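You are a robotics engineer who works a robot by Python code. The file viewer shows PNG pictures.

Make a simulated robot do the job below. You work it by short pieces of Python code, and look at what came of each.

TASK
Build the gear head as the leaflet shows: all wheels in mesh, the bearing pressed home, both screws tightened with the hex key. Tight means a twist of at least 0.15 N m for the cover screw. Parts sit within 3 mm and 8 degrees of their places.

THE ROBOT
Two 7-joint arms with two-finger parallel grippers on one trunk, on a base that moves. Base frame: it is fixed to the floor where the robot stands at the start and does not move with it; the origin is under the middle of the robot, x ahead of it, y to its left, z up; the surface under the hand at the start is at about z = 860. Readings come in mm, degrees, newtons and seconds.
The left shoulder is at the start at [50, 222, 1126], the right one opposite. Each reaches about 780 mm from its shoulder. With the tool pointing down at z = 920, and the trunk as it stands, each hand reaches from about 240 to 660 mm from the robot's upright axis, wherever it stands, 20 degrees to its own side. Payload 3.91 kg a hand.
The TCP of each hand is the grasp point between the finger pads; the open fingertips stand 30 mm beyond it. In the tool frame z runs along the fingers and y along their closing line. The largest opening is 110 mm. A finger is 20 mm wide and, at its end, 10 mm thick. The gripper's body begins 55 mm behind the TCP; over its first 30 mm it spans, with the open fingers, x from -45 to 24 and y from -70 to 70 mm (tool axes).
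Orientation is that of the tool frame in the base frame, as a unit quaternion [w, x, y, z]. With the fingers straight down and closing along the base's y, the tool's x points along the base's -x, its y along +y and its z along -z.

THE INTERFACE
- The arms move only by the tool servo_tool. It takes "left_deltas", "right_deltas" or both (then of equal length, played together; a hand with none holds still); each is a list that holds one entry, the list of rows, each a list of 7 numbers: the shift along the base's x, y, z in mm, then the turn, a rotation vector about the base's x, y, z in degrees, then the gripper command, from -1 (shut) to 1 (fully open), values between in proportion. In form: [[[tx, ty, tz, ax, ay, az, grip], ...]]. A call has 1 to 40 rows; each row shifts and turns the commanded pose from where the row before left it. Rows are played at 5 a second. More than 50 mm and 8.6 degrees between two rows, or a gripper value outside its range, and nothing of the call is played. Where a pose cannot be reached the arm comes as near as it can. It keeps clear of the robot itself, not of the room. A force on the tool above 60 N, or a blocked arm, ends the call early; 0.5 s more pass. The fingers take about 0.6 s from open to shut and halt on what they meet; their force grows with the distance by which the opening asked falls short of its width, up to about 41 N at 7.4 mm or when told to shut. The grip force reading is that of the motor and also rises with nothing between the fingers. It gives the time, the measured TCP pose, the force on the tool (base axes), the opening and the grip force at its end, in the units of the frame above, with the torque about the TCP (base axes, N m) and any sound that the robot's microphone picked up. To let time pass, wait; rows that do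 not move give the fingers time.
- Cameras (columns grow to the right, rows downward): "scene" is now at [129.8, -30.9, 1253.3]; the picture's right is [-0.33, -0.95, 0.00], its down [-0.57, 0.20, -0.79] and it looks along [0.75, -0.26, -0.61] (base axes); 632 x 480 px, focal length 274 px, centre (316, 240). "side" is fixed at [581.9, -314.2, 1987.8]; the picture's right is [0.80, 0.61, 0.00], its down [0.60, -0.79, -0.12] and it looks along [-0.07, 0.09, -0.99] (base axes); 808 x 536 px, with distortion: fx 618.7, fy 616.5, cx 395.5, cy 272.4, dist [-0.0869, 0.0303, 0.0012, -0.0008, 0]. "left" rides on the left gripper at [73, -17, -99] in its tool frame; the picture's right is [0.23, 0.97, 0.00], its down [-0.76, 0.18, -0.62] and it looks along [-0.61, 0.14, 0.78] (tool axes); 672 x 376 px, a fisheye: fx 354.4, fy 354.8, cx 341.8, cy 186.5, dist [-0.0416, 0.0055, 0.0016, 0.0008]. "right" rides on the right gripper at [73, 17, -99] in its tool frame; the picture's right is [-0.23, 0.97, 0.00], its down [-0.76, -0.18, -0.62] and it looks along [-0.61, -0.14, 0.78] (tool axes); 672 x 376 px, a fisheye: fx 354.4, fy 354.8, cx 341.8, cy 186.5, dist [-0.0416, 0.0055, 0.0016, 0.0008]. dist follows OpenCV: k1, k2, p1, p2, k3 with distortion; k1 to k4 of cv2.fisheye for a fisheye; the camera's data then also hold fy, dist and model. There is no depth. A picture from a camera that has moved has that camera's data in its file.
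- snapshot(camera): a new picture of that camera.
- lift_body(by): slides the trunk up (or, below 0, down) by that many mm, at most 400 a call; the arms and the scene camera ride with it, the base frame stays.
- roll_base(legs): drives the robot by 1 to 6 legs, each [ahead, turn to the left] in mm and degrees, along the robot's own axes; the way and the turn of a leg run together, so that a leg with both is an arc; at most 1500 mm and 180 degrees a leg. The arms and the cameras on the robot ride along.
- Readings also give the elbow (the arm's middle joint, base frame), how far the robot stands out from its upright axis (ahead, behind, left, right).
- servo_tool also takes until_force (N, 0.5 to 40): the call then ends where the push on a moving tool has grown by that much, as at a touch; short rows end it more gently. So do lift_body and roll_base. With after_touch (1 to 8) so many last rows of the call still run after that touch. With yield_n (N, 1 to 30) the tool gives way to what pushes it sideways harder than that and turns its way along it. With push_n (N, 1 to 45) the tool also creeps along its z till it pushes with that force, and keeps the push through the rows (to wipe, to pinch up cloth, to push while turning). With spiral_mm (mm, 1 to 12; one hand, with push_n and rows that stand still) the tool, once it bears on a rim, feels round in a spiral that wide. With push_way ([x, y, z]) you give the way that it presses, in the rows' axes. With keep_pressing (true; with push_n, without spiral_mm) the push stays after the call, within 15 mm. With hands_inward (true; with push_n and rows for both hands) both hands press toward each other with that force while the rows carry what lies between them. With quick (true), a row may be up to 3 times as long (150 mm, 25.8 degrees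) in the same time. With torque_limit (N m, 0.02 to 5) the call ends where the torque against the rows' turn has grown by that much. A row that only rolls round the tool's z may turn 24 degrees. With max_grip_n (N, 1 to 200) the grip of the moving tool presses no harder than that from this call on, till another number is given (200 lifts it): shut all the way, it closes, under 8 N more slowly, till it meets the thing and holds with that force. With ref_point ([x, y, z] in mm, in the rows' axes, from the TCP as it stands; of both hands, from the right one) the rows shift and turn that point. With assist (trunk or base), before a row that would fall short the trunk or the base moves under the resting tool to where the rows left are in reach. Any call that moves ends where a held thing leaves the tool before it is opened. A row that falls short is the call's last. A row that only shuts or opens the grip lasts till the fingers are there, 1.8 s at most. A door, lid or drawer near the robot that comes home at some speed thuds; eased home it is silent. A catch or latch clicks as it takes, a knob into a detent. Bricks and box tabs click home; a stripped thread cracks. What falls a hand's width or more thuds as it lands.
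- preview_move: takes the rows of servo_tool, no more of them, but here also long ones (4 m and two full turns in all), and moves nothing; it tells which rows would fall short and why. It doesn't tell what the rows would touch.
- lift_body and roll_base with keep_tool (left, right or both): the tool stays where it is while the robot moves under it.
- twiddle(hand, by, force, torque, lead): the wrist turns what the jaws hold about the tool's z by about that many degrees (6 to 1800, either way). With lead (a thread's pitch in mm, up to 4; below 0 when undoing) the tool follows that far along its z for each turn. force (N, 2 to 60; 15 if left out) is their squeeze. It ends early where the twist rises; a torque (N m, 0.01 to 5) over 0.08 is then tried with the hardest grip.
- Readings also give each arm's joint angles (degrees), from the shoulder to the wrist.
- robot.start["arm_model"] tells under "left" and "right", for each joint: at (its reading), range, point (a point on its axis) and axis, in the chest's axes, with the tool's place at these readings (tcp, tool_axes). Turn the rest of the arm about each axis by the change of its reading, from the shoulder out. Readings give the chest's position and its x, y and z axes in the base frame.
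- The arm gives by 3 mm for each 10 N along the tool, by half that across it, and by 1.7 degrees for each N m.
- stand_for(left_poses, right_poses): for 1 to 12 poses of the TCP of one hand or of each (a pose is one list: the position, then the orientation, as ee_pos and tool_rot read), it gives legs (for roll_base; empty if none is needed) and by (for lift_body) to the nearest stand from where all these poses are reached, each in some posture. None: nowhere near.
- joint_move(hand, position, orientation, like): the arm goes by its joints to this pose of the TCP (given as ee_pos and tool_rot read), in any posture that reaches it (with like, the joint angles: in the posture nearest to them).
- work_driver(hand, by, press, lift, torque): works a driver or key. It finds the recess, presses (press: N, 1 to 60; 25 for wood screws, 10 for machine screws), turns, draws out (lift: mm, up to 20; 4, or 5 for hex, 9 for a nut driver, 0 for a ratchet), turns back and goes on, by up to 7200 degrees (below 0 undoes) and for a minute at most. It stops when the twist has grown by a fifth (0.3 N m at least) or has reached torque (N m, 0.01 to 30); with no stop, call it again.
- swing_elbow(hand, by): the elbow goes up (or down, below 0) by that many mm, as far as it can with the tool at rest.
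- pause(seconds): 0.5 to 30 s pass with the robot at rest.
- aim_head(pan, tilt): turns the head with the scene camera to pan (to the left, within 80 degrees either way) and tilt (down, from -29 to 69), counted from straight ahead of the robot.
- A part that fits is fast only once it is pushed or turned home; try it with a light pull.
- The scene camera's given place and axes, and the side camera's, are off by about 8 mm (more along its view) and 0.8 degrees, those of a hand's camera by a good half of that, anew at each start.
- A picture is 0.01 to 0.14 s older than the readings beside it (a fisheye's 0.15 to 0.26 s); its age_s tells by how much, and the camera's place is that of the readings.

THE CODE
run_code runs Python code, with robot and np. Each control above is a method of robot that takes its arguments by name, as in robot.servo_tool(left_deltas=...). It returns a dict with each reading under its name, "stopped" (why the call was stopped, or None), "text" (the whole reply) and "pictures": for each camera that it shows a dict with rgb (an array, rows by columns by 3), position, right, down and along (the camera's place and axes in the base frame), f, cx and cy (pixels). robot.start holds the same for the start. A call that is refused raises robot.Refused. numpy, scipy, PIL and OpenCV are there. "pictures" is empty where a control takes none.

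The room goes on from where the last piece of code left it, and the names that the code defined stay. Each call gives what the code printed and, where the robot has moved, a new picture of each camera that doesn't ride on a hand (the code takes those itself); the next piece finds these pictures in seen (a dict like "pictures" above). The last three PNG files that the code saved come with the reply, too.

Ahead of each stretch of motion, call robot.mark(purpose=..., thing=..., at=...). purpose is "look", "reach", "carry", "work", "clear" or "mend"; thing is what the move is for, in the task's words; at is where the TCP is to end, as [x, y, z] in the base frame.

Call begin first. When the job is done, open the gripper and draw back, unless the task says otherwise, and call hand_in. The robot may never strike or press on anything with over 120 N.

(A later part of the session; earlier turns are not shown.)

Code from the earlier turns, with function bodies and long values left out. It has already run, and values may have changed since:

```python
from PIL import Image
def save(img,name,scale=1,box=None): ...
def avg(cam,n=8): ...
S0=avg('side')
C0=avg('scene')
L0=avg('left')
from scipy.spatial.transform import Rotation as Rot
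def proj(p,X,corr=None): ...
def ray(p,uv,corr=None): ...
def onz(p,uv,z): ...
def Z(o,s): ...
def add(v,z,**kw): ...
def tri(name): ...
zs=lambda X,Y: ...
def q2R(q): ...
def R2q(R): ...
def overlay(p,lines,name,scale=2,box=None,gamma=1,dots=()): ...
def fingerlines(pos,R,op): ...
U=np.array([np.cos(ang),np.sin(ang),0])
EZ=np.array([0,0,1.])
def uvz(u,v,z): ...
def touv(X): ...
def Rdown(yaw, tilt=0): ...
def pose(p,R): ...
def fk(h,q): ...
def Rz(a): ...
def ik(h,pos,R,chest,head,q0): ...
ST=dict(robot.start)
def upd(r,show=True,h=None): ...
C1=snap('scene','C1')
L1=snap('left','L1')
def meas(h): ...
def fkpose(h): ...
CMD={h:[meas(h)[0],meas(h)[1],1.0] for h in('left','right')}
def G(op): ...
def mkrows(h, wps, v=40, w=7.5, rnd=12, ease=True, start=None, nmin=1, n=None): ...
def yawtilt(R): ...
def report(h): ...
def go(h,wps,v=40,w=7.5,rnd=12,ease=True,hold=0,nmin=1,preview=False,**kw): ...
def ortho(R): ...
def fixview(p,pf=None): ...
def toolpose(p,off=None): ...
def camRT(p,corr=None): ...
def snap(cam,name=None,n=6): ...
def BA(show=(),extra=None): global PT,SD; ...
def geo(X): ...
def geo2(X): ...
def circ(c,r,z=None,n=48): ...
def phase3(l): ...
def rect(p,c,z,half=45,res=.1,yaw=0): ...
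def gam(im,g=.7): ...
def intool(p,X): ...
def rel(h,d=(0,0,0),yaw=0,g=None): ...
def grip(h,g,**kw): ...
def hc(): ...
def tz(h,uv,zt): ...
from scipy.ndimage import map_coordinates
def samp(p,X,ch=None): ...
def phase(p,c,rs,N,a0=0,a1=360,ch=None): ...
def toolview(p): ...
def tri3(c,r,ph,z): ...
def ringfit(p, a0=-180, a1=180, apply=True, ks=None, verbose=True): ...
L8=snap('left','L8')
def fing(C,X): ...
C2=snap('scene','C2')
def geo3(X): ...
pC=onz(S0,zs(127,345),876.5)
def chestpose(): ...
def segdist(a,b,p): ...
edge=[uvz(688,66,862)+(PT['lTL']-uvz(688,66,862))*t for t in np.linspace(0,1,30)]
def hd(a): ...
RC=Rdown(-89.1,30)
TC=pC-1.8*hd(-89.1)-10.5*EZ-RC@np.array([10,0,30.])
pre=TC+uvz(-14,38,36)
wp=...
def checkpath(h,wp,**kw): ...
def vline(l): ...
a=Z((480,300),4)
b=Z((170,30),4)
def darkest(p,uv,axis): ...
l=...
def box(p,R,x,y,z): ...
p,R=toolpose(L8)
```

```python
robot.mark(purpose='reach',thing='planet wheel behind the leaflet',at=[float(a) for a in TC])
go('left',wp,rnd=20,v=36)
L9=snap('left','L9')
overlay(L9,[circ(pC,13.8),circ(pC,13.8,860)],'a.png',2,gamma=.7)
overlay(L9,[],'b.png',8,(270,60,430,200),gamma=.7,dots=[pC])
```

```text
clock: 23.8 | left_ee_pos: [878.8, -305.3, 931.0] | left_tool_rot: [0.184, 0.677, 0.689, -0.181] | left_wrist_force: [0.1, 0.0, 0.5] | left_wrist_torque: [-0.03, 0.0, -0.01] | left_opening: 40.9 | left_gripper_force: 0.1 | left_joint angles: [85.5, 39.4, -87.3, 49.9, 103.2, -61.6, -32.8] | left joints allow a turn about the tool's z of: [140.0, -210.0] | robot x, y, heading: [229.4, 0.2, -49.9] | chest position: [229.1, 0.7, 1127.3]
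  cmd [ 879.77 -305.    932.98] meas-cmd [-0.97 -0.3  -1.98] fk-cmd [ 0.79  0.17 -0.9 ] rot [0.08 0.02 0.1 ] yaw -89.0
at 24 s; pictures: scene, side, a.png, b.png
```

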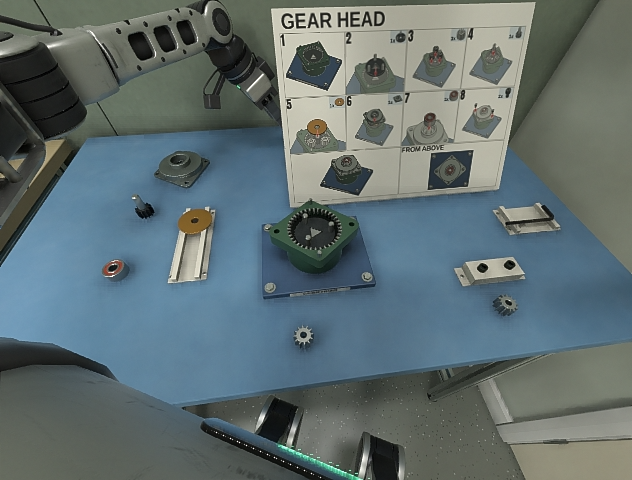

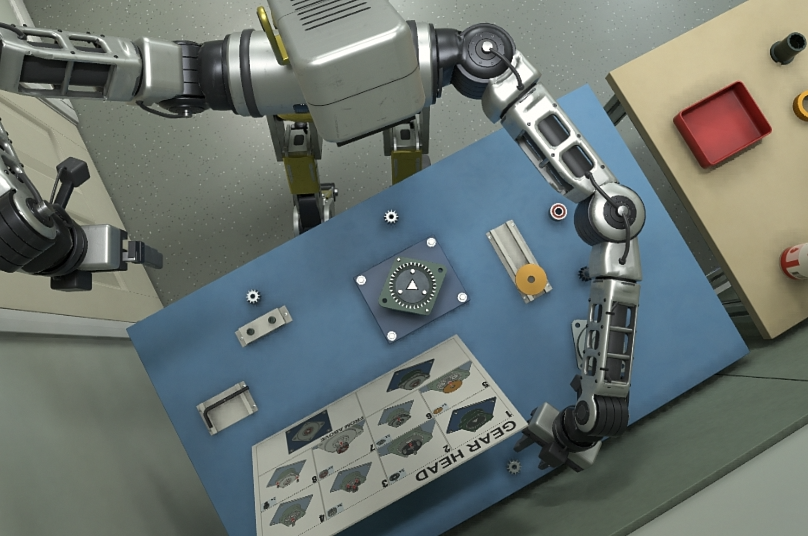

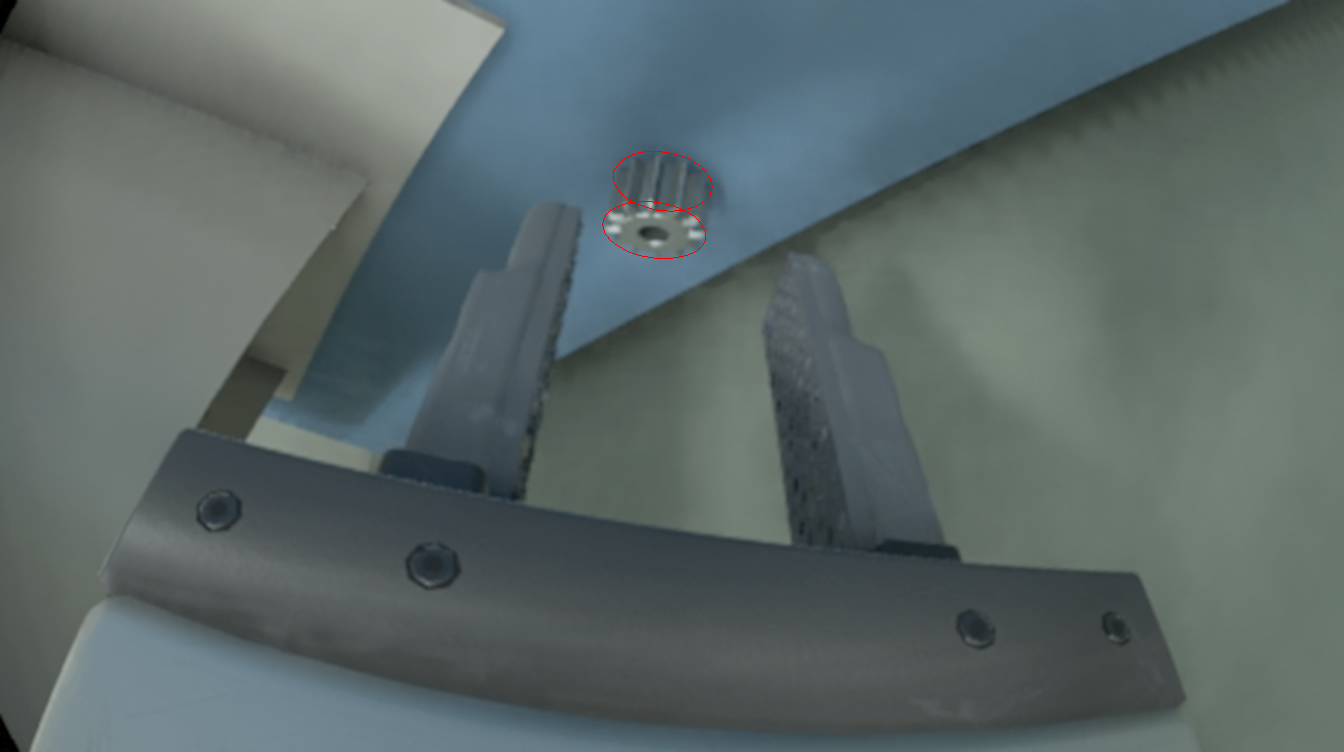

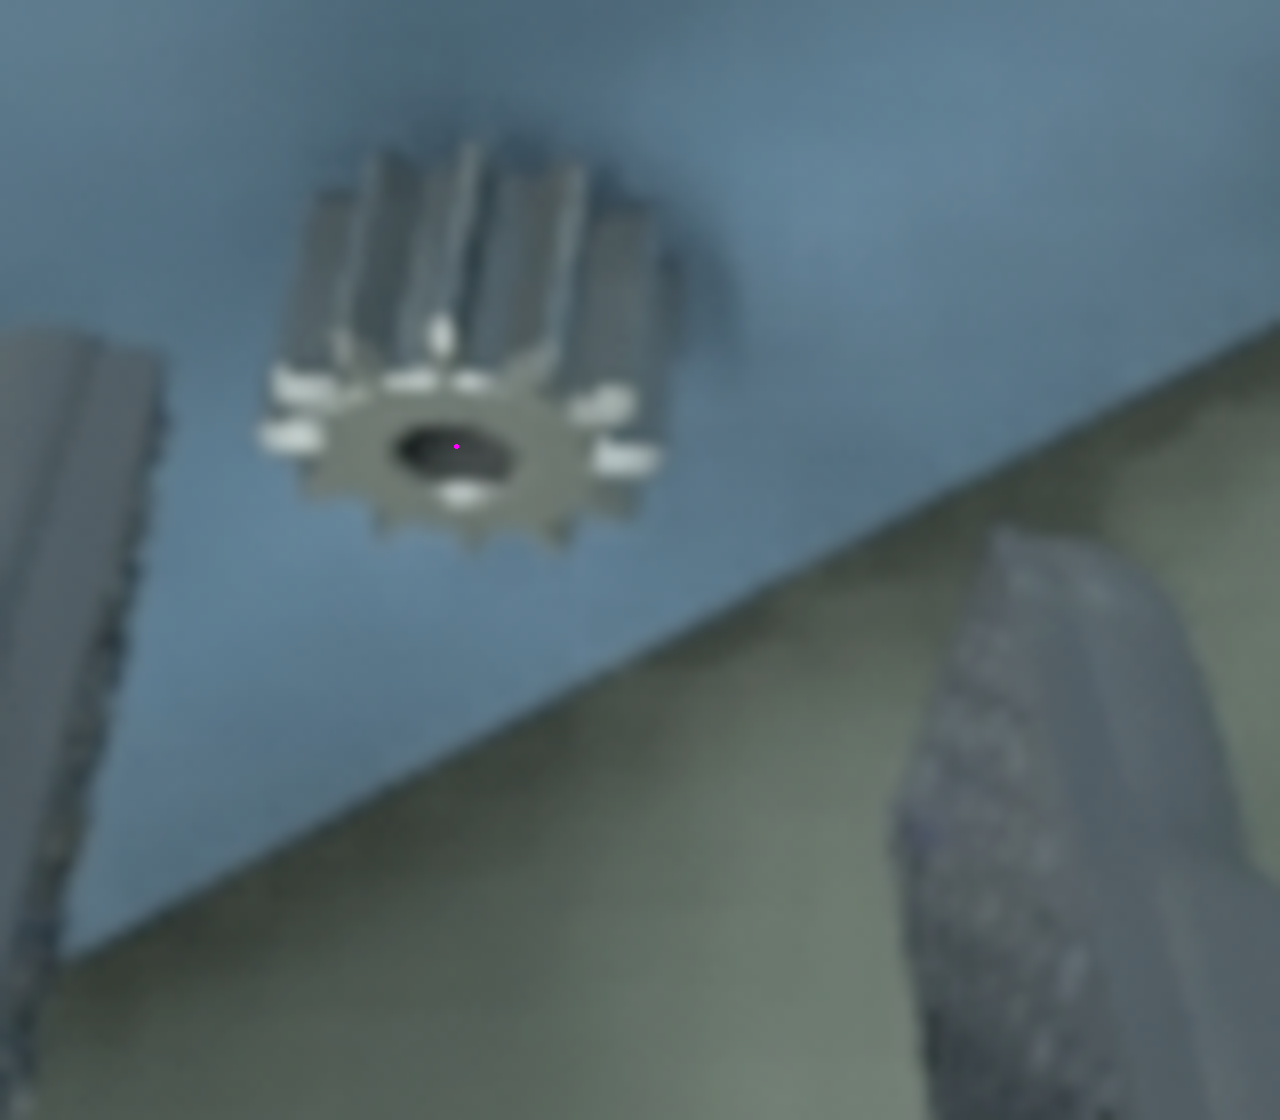

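```python
add('L9',Z((270,60),8),pC=(456,455,.3))
def geo4(X): return np.r_[geo3(X),(X['pC'][2]-X['pA'][2])/.1]
BA(['pC','pA'],geo4); pC=PT['pC']; print(toolpose(L9)[0]-CMD['left'][0])
TC=pC-1.8*hd(-89.1)-10.5*EZ-RC@np.array([10,0,30.])-(toolpose(L9)[0]-CMD['left'][0])*.6
go('left',[(TC+np.array([0,12,8]),RC,G(38)),(TC,RC,G(38))],v=10,rnd=5,until_force=6)
L10=snap('left','L10')
overlay(L10,[],'b.png',8,(270,60,430,200),gamma=.7,dots=[pC])
Image.fromarray(gam(np.hstack([rect(p,pC,pC[2],half=22,res=.07,yaw=-89.1) for p in(L9,L10)]))).save('a.png')
```

```text
rms 0.43 max 1.91
side [ 0.77  0.52 -3.55  0.25  0.15  0.41] [2.98 3.42 1.44 0.18 0.15 0.1 ]
scene [-1.14  1.18 -1.83 -0.25  0.28 -0.38] [1.15 1.39 0.97 0.17 0.13 0.11]
left [ 1.23 -1.01  3.07 -0.54  0.14 -0.21] [0.3  0.33 0.38 0.12 0.1  0.08]
right [ 4.87  0.63  7.86 -0.53 -0.07 -0.08] [0.48 0.47 0.62 0.14 0.12 0.12]
L7 [-0.19  0.38 -0.04 -0.   -0.   -0.  ]
C2 [ 0.07  0.11  0.1   0.   -0.    0.  ]
L9 [-0.06  0.07 -0.12  0.    0.   -0.  ]
pC [ 876.94 -353.71  876.85] [0.58 0.95 0.69]
pA [ 431.73 -123.71  876.85] [0.52 0.51 0.69]
[-0.35 -0.31 -1.79]
clock: 26.4 | left_ee_pos: [875.1, -345.8, 897.0] | left_tool_rot: [0.185, 0.677, 0.689, -0.182] | left_wrist_force: [0.4, 0.4, -0.1] | left_wrist_torque: [-0.02, 0.01, 0.02] | left_opening: 38.0 | left_gripper_force: 0.0 | left_joint angles: [82.0, 28.0, -85.3, 33.8, 103.9, -60.2, -39.0] | left joints allow a turn about the tool's z of: [130.0, -210.0] | robot x, y, heading: [229.4, 0.1, -49.9] | chest position: [229.1, 0.6, 1127.3]
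  cmd [ 877.03 -345.38  898.41] meas-cmd [-1.93 -0.42 -1.41] fk-cmd [ 0.21  0.97 -0.12] rot [-0.08  0.02  0.1 ] yaw -89.0
at 26 s; pictures: scene, side, b.png, a.png
```

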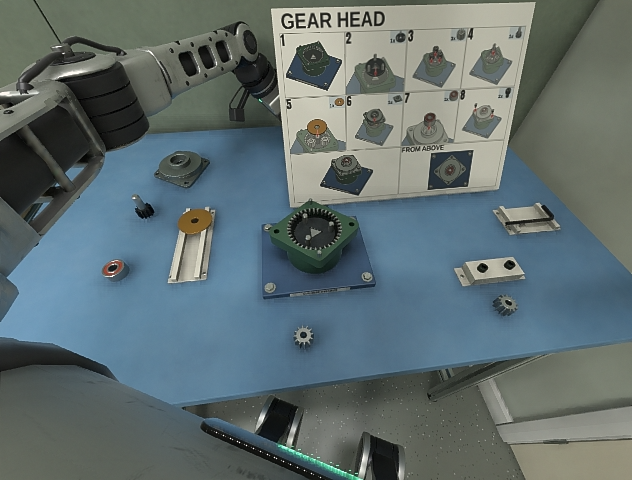

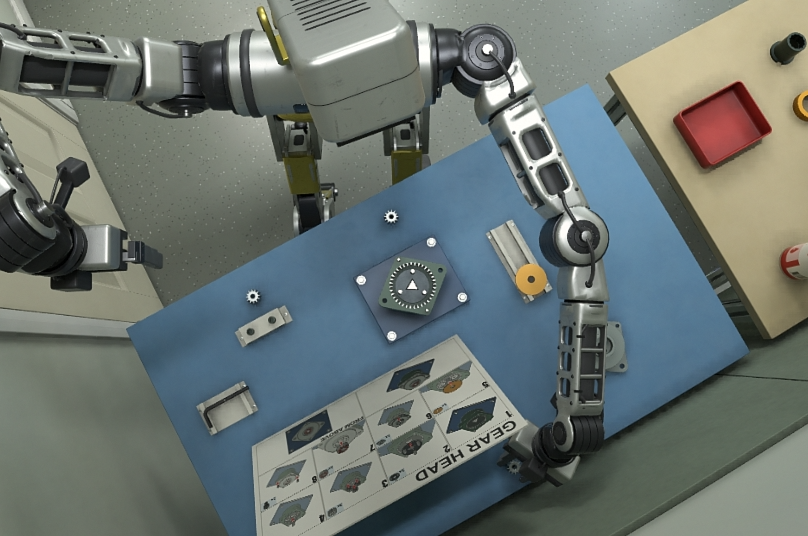

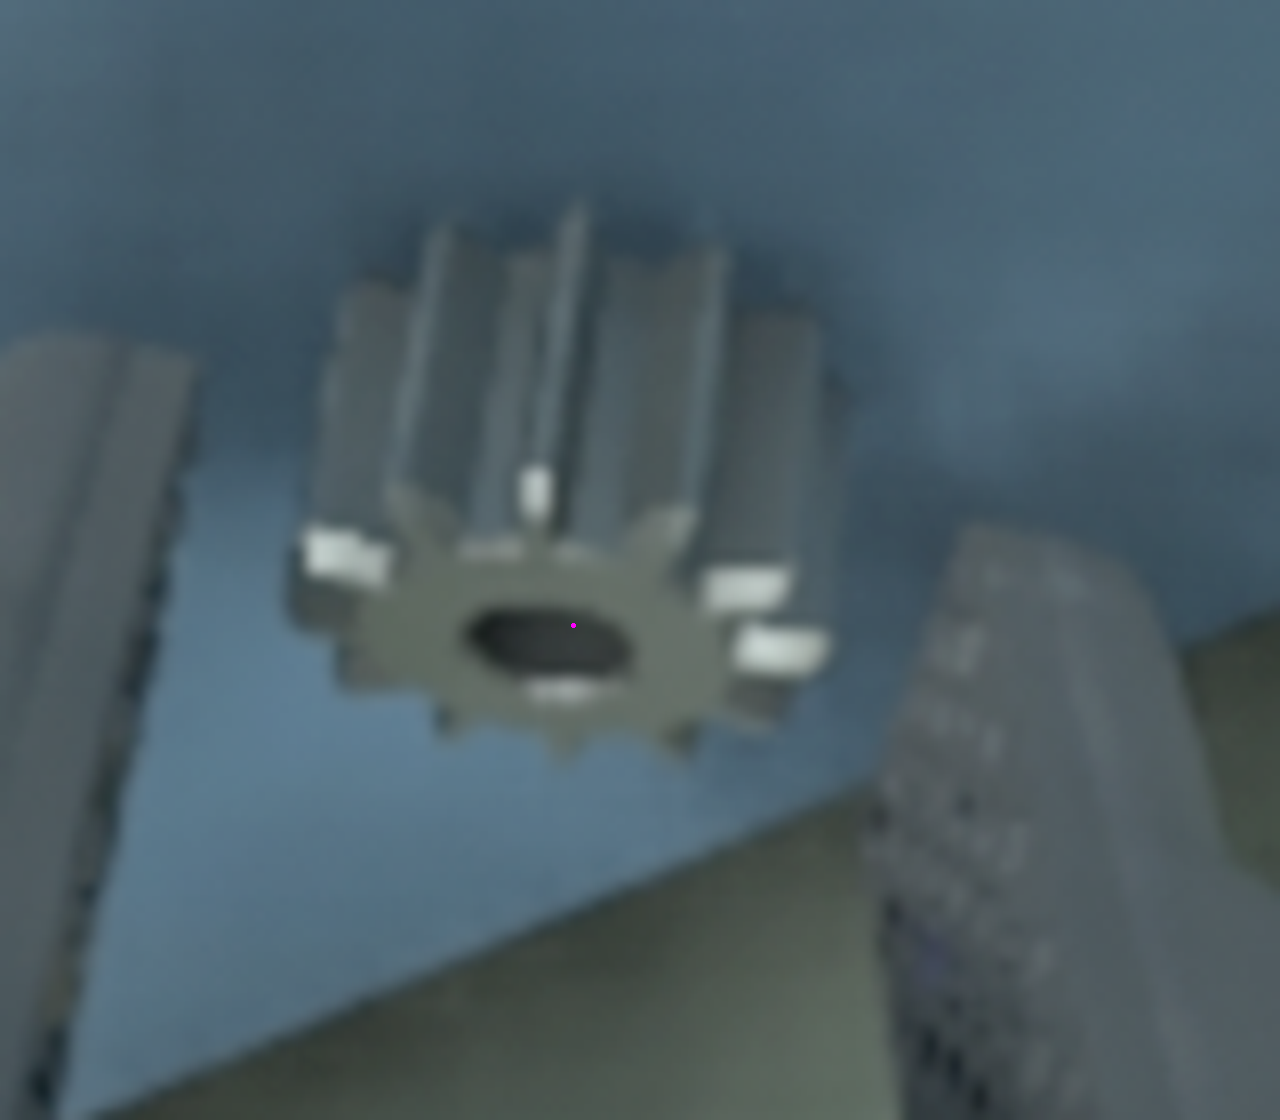

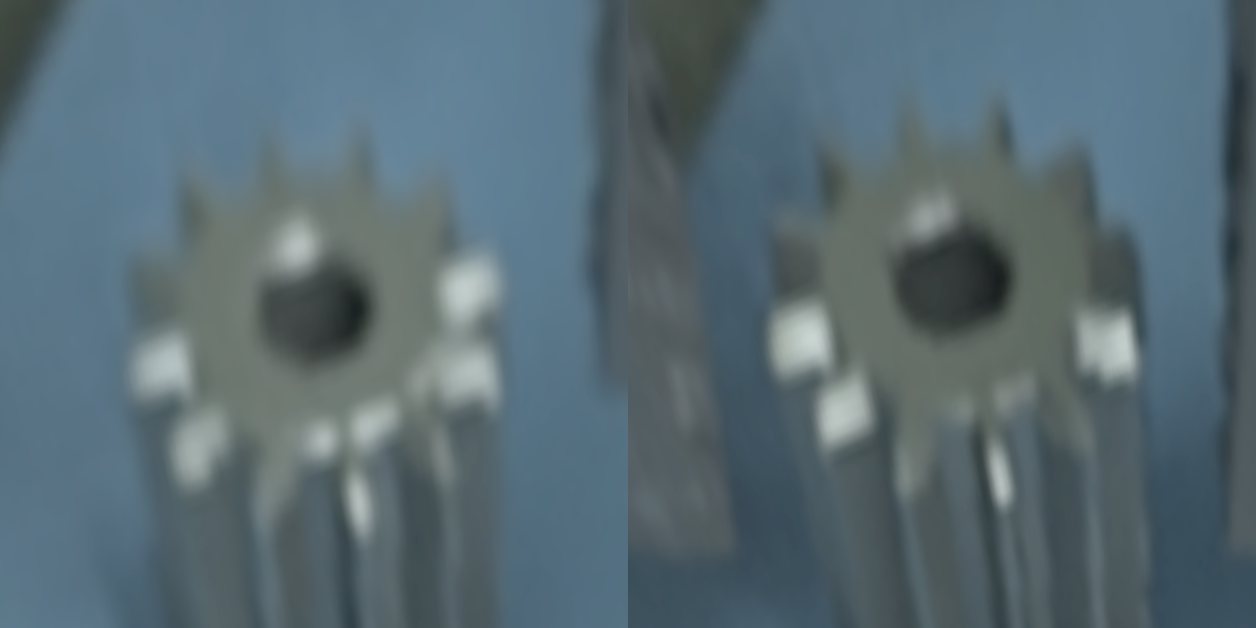

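```python
add('L10',Z((270,60),8),pC=(550,644,.3))
BA(['pC'],geo4); pC=PT['pC']; print(intool(L10,pC),(pC-toolpose(L10)[0]-toolpose(L10)[1]@[10,0,30]))
grip('left',-1,max_grip_n=25)
L11=snap('left','L11')
overlay(L11,[],'b.png',8,(270,60,430,200),gamma=.7,dots=[pC])
```

```text
rms 0.44 max 1.9
side [ 0.91  0.86 -3.47  0.28  0.14  0.43] [2.98 3.42 1.43 0.18 0.15 0.09]
scene [-1.25  1.03 -1.84 -0.27  0.3  -0.38] [1.14 1.38 0.97 0.17 0.13 0.11]
left [ 1.29 -1.02  3.07 -0.54  0.12 -0.21] [0.3  0.32 0.38 0.12 0.1  0.08]
right [ 4.86  0.66  7.83 -0.52 -0.07 -0.06] [0.48 0.47 0.62 0.14 0.12 0.12]
C2 [ 0.05  0.12  0.09  0.   -0.    0.  ]
L9 [-0.45 -0.19  0.23 -0.    0.   -0.  ]
L10 [ 0.46  0.34 -0.51  0.   -0.    0.  ]
pC [ 876.5  -353.92  877.27] [0.48 0.94 0.63]
[ 2.08 -0.31 21.68] [-0.25 -2.7  11.17]
clock: 27.1 | left_ee_pos: [876.6, -344.2, 896.6] | left_tool_rot: [0.185, 0.677, 0.689, -0.182] | left_wrist_force: [0.1, 0.4, -0.1] | left_mean force: [0.2, -0.14, 0.03] | left_wrist_torque: [0.0, -0.03, 0.0] | left_opening: 25.8 | left_gripper_force: 19.8 | left_joint angles: [81.9, 28.1, -85.3, 33.8, 103.9, -60.2, -39.1] | left joints allow a turn about the tool's z of: [130.0, -210.0] | robot x, y, heading: [229.4, 0.1, -49.9] | chest position: [229.1, 0.6, 1127.3]
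  cmd [ 877.03 -345.38  898.41] meas-cmd [-0.43  1.18 -1.81] fk-cmd [ 0.75  2.13 -1.23] rot [-0.08  0.02  0.1 ] yaw -89.0
at 27 s; pictures: scene, side, b.png
```

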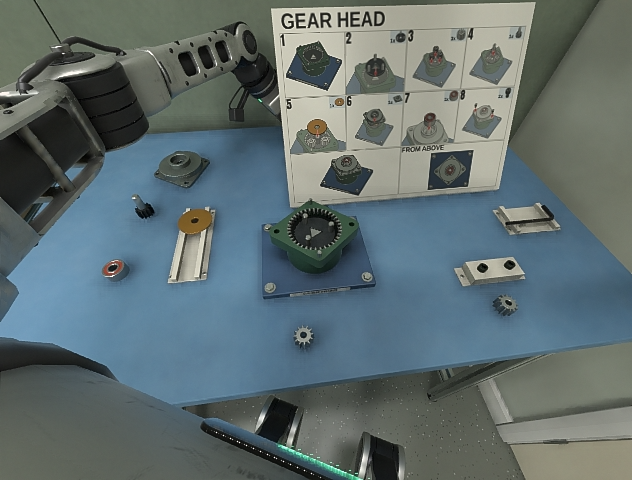

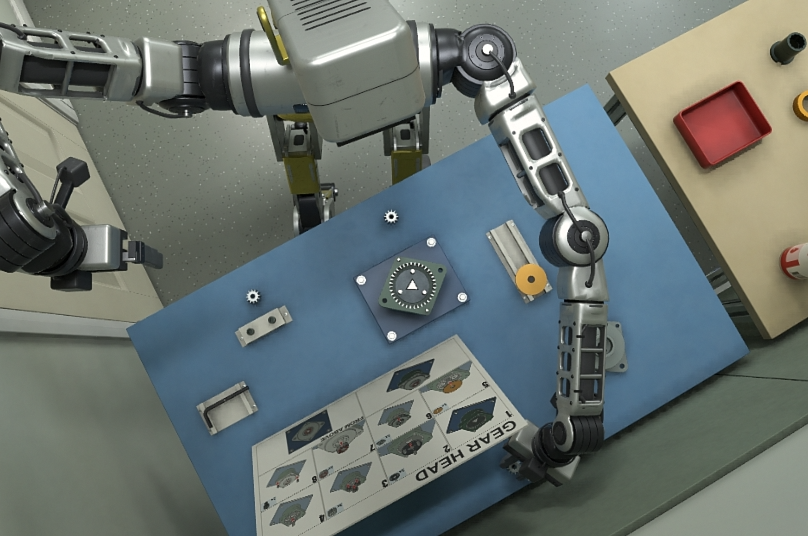

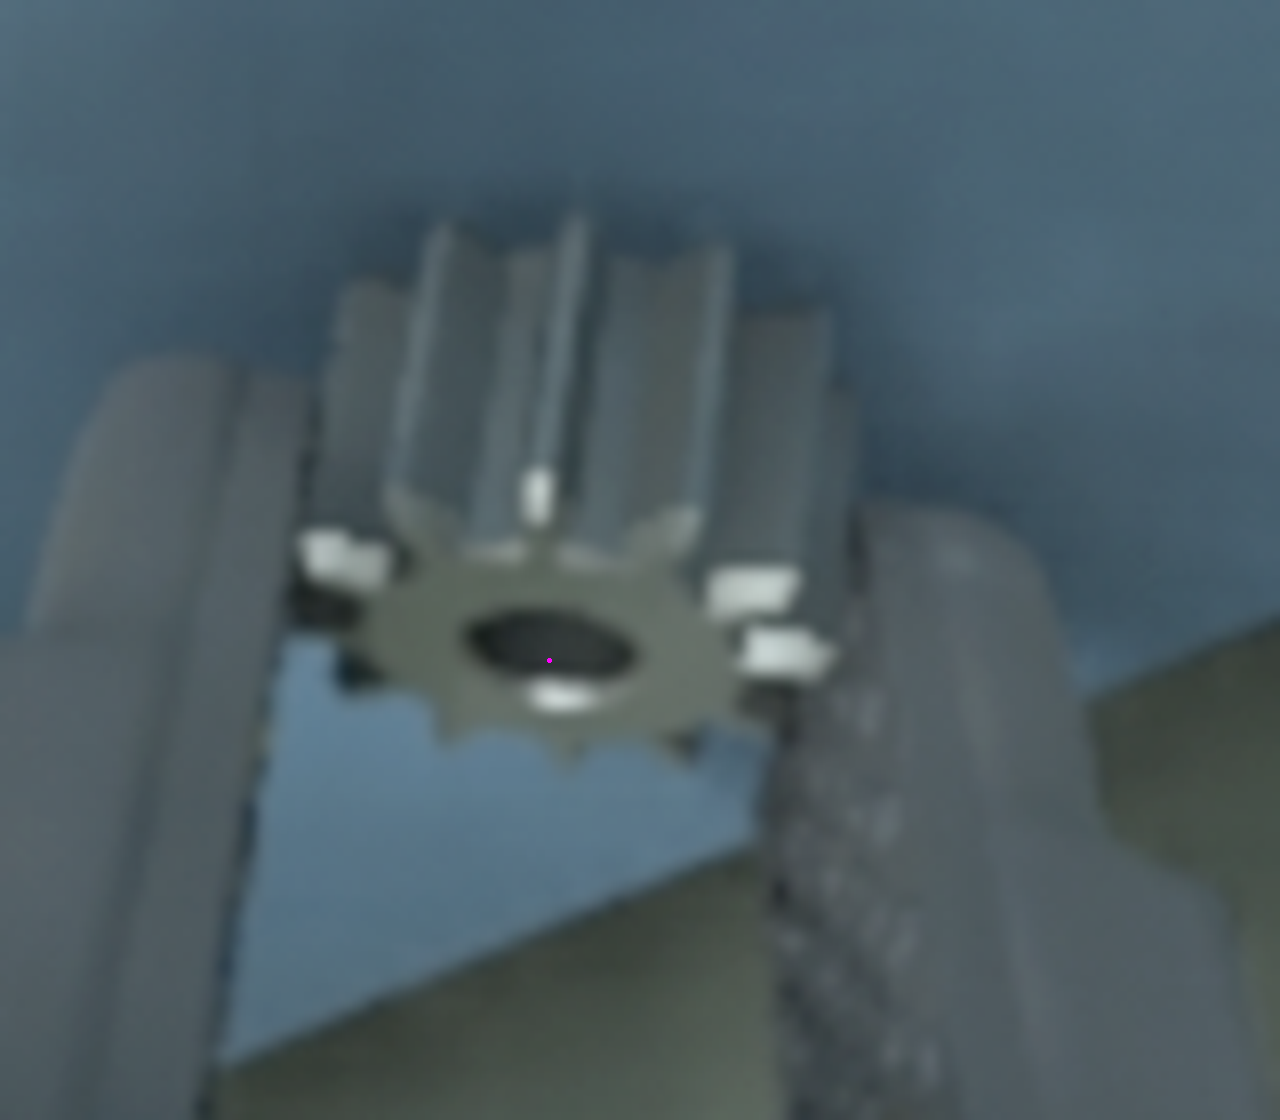

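```python
PH=np.array([2.05,-.15,21.7]); R=Rdown(-99.5,30); T=PT['p2']+np.array([0,0,22.5])-R@PH
robot.mark(purpose='carry',thing='planet wheel',at=[T[0],T[1],T[2]-17])
wp=[(CMD['left'][0]+uvz(-4,4,22),),(uvz(900,150,965),),(uvz(790,190,1000),Rdown(-92,30)),(uvz(660,150,1010),Rdown(-97,30)),(T+[0,12,25],R),(T+[0,0,1],R)]
go('left',wp,rnd=12,preview=True)
go('left',wp,rnd=12,v=34)
L12=snap('left','L12'); ringfit(L12,-100,100)
overlay(L12,[],'b.png',5,(190,0,510,230),gamma=.7,dots=[PT[k] for k in('hL','hR','dN','dF','p1','p2','p3')])
```

```text
17 every row is in reach
clock: 31.3 | left_ee_pos: [529.9, -220.0, 976.3] | left_tool_rot: [0.169, 0.736, 0.625, -0.198] | left_wrist_force: [-0.3, -0.7, -0.6] | left_wrist_torque: [0.01, -0.02, -0.03] | left_opening: 25.5 | left_gripper_force: 23.7 | left_joint angles: [94.7, 52.7, -91.7, 135.9, 75.3, -64.7, 38.0] | left joints allow a turn about the tool's z of: [210.0, -140.0] | robot x, y, heading: [229.4, 0.1, -49.9] | chest position: [227.1, 0.9, 1128.7]
  cmd [ 532.36 -221.24  978.95] meas-cmd [-2.46  1.24 -2.65] fk-cmd [-2.9   2.56 -0.82] rot [-0.19 -0.04  0.19] yaw -99.31
teeth [2, 3, 4, 5, 15, 16, 17] off [ 1.05  2.88  4.05  0.   -0.03 -0.09] rms px 0.46199999999999997 sd [0.12 0.25 0.26] tool [ 530.67 -216.47  981.14] HC in tool [34.83  8.72 39.06]
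at 31 s; pictures: scene, side, b.png
```

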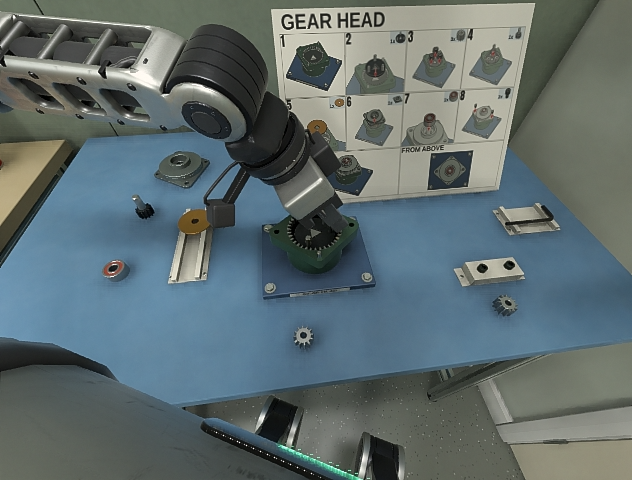

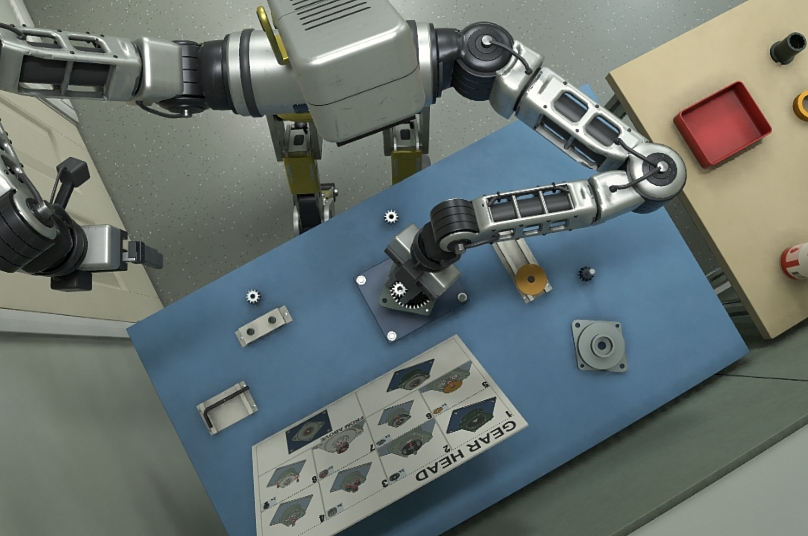

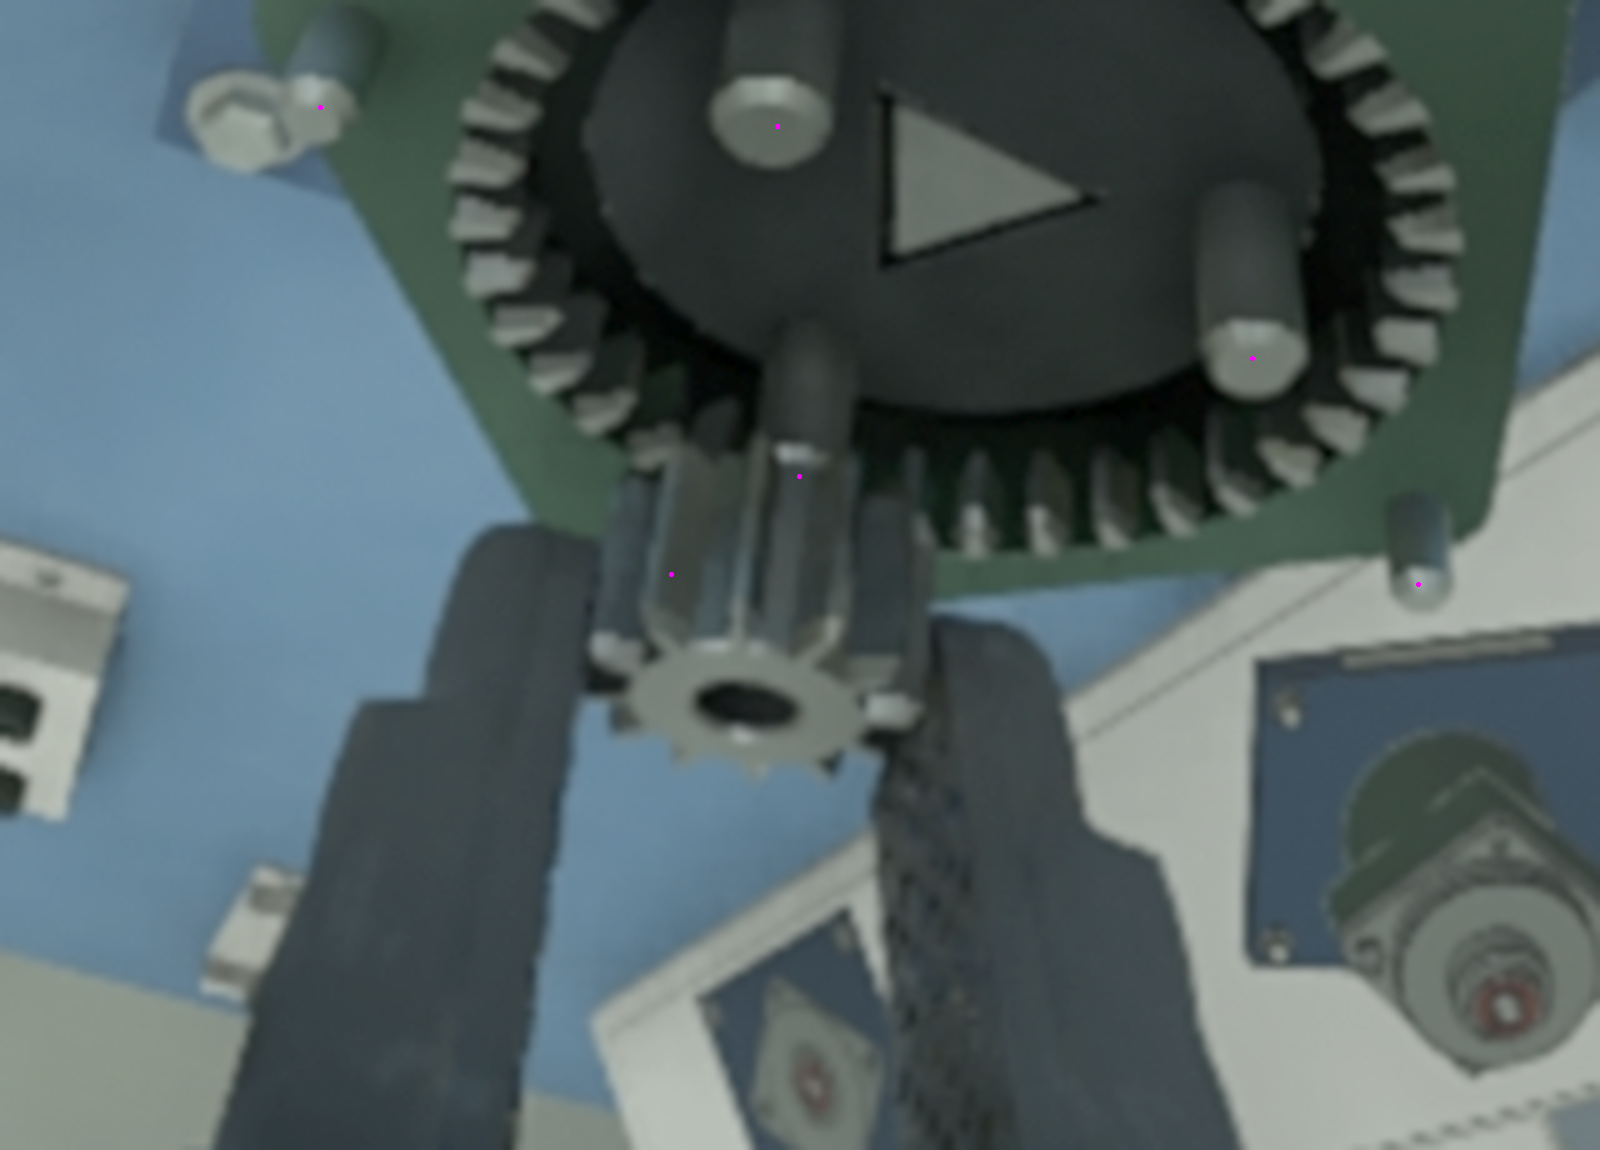

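```python
L12['off']=np.zeros(6)
add('L12',Z((190,0),5),p1=(772,131,.5),p3=(1253,366,.5),dN=(315,116,.8),dF=(1421,590,.8),t1=(890,97,.7),t2=(892,262,.7),t3=(1093,193,.7))
BA(['p1','p2','p3'],geo4); t,R=toolpose(L12); X=t+R@PH; print(t,X,X-PT['p2'],proj(L12,X),Z((190,0),5)(748,704))
S1=snap('side','S1',12)
def gearfit(p,c,r0=10.0,r1=13.3,bore=4.5,N=12,sgn=1,ph=None,rng=3):
    # correlate a flat gear face with the picture: returns centre and tooth phase
    g=np.arange(-r1,r1+.01,.3); a,b=np.meshgrid(g,g,indexing='ij'); rr=np.hypot(a,b); m=rr<r1-.3; a,b,rr=a[m],b[m],rr[m]; th=np.degrees(np.arctan2(b,a))
    sig=lambda x:1/(1+np.exp(-x/.35))
    def T(f):
        d=np.radians(np.abs((th-f+180/N)%(360/N)-180/N))*rr
        return sig(rr-bore)*np.maximum(sig(r0-rr),sig(1.5-(rr-r0)*.3-d))
    def f(x):
        I=samp(p,np.c_[a+x[0],b+x[1],np.full(len(a),c[2])]); return -sgn*np.corrcoef(I,T(x[2]))[0,1]
    from scipy.optimize import minimize
    st=min(((f([c[0]+i,c[1]+j,k]),c[0]+i,c[1]+j,k) for i in np.arange(-rng,rng+.1,1) for j in np.arange(-rng,rng+.1,1) for k in np.arange(0,360/N,6)))
    x0=np.array(st[1:]); s=minimize(f,x0,method='Nelder-Mead',options=dict(initial_simplex=np.vstack([x0,x0+np.diag([.5,.5,3])]),xatol=.01,fatol=1e-5))
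    return np.r_[s.x[:2],c[2]],round(s.x[2]%(360/N),2),round(-s.fun,2)
print(gearfit(S1,X)); print([(gearfit(S0,PT[k]),PT[k]) for k in('pA','pB','pC')])
overlay(S1,[],'a.png',12,(370,250,450,325),dots=[X,PT['hR'],PT['dF']])
```

```text
rms 0.48 max 2.51
side [ 0.2   1.15 -3.76  0.29  0.17  0.44] [2.97 3.41 1.43 0.18 0.15 0.09]
scene [-0.88  1.01 -2.03 -0.3   0.28 -0.35] [1.14 1.38 0.96 0.17 0.13 0.11]
left [ 1.27 -0.92  2.75 -0.51  0.11 -0.16] [0.3  0.32 0.37 0.12 0.1  0.08]
right [ 4.9   0.75  7.86 -0.47 -0.09 -0.06] [0.48 0.47 0.62 0.13 0.12 0.12]
L9 [-0.46 -0.2   0.24 -0.    0.   -0.  ]
L10 [ 0.43  0.35 -0.55  0.   -0.    0.  ]
L12 [ 1.04  0.99  1.5   0.   -0.02 -0.  ]
p1 [ 526.69 -188.81  935.44] [0.35 0.37 0.61]
p2 [ 530.41 -230.26  935.44] [0.38 0.49 0.61]
p3 [ 564.36 -205.98  935.44] [0.42 0.41 0.61]
[ 530.66 -218.37  978.58] [ 529.05 -227.37  958.8 ] [-1.37  2.88 23.36] [338.75 140.05] (339.1, 140.3)
(array([ 528.5 , -228.62,  958.8 ]), np.float64(4.68), np.float64(0.8))
[((array([ 431.51, -123.57,  877.09]), np.float64(5.32), np.float64(0.93)), array([ 431.4 , -123.78,  877.09])), ((array([ 318.8 , -392.14,  877.09]), np.float64(16.69), np.float64(0.9)), array([ 319.04, -391.75,  877.09])), ((array([ 876.47, -354.15,  877.1 ]), np.float64(15.68), np.float64(0.88)), array([ 876.47, -354.16,  877.1 ]))]
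at 31 s; pictures: a.png
```

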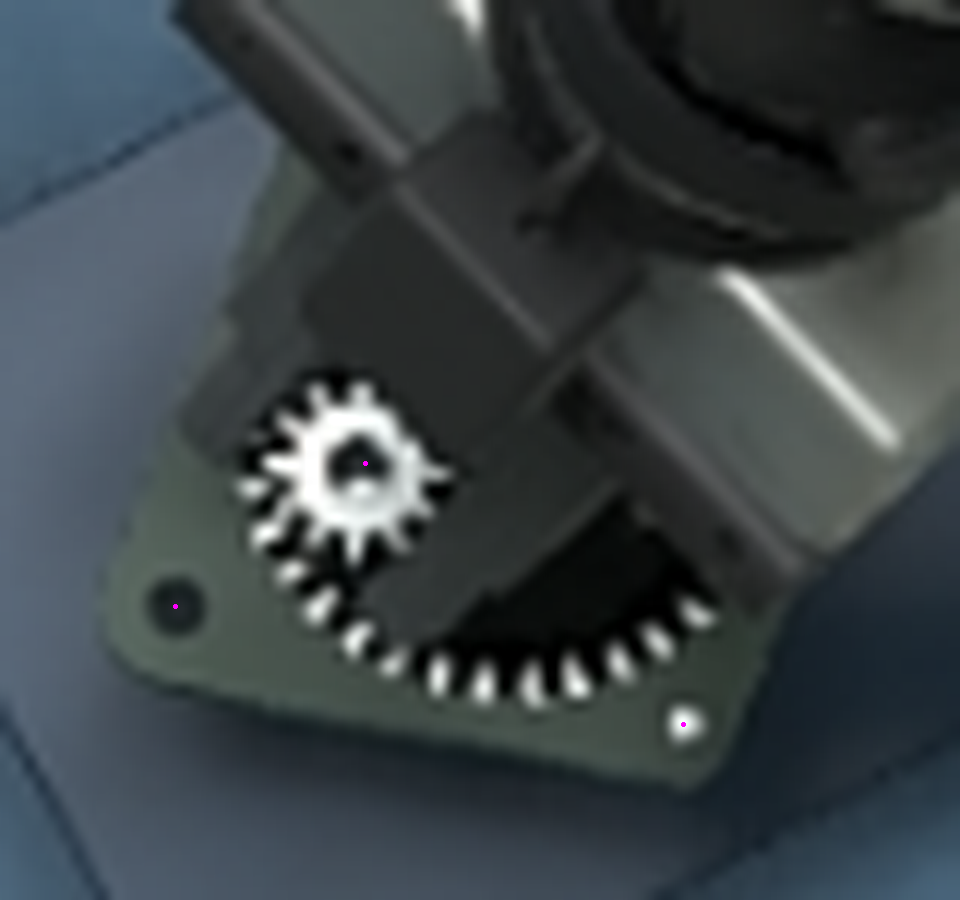

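```python
d=np.array([1.6,-1.95,0])
go('left',[rel('left',d+[0,0,-3.5],.4),rel('left',d+[0,0,-16],.4)],v=2.2,rnd=1,until_force=4)
L13=snap('left','L13'); S2=snap('side','S2',12); t,R=toolpose(L13); X=t+R@PH; print(X,gearfit(S2,X))
overlay(L13,[],'b.png',5,(190,0,510,230),gamma=.7,dots=[PT[k] for k in('hL','hR','dN','dF','p1','p2','p3')])
overlay(S2,[],'a.png',12,(370,250,450,325),dots=[PT['p2']])
```

```text
clock: 32.8 | left_ee_pos: [532.7, -221.3, 974.2] | left_tool_rot: [0.167, 0.735, 0.626, -0.197] | left_wrist_force: [0.4, 2.6, 0.0] | left_wrist_torque: [0.07, 0.03, -0.01] | left_opening: 25.5 | left_gripper_force: 24.1 | left_joint angles: [94.3, 52.4, -91.8, 134.9, 75.4, -64.6, 37.5] | left joints allow a turn about the tool's z of: [210.0, -140.0] | robot x, y, heading: [229.4, 0.1, -49.9] | chest position: [226.9, 1.1, 1128.7] | stopped in row 5 (left hand): the force on the tool changed by as much as was asked; the commanded pose now lies on the row's line, as far along as the tool got
  cmd [ 533.96 -223.19  962.95] meas-cmd [-1.26  1.89 11.25] fk-cmd [-1.96  1.66 12.87] rot [ 0.06  0.06 -0.08] yaw -99.18
STOPPED stopped in row 5 (left hand): the force on the tool changed by as much as was asked; the commanded pose now lies on the row's line, as far along as the tool got
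[ 530.57 -230.61  955.01] (array([ 531.03, -231.63,  955.01]), np.float64(4.55), np.float64(0.7))
at 33 s; pictures: scene, side, b.png, a.png
```

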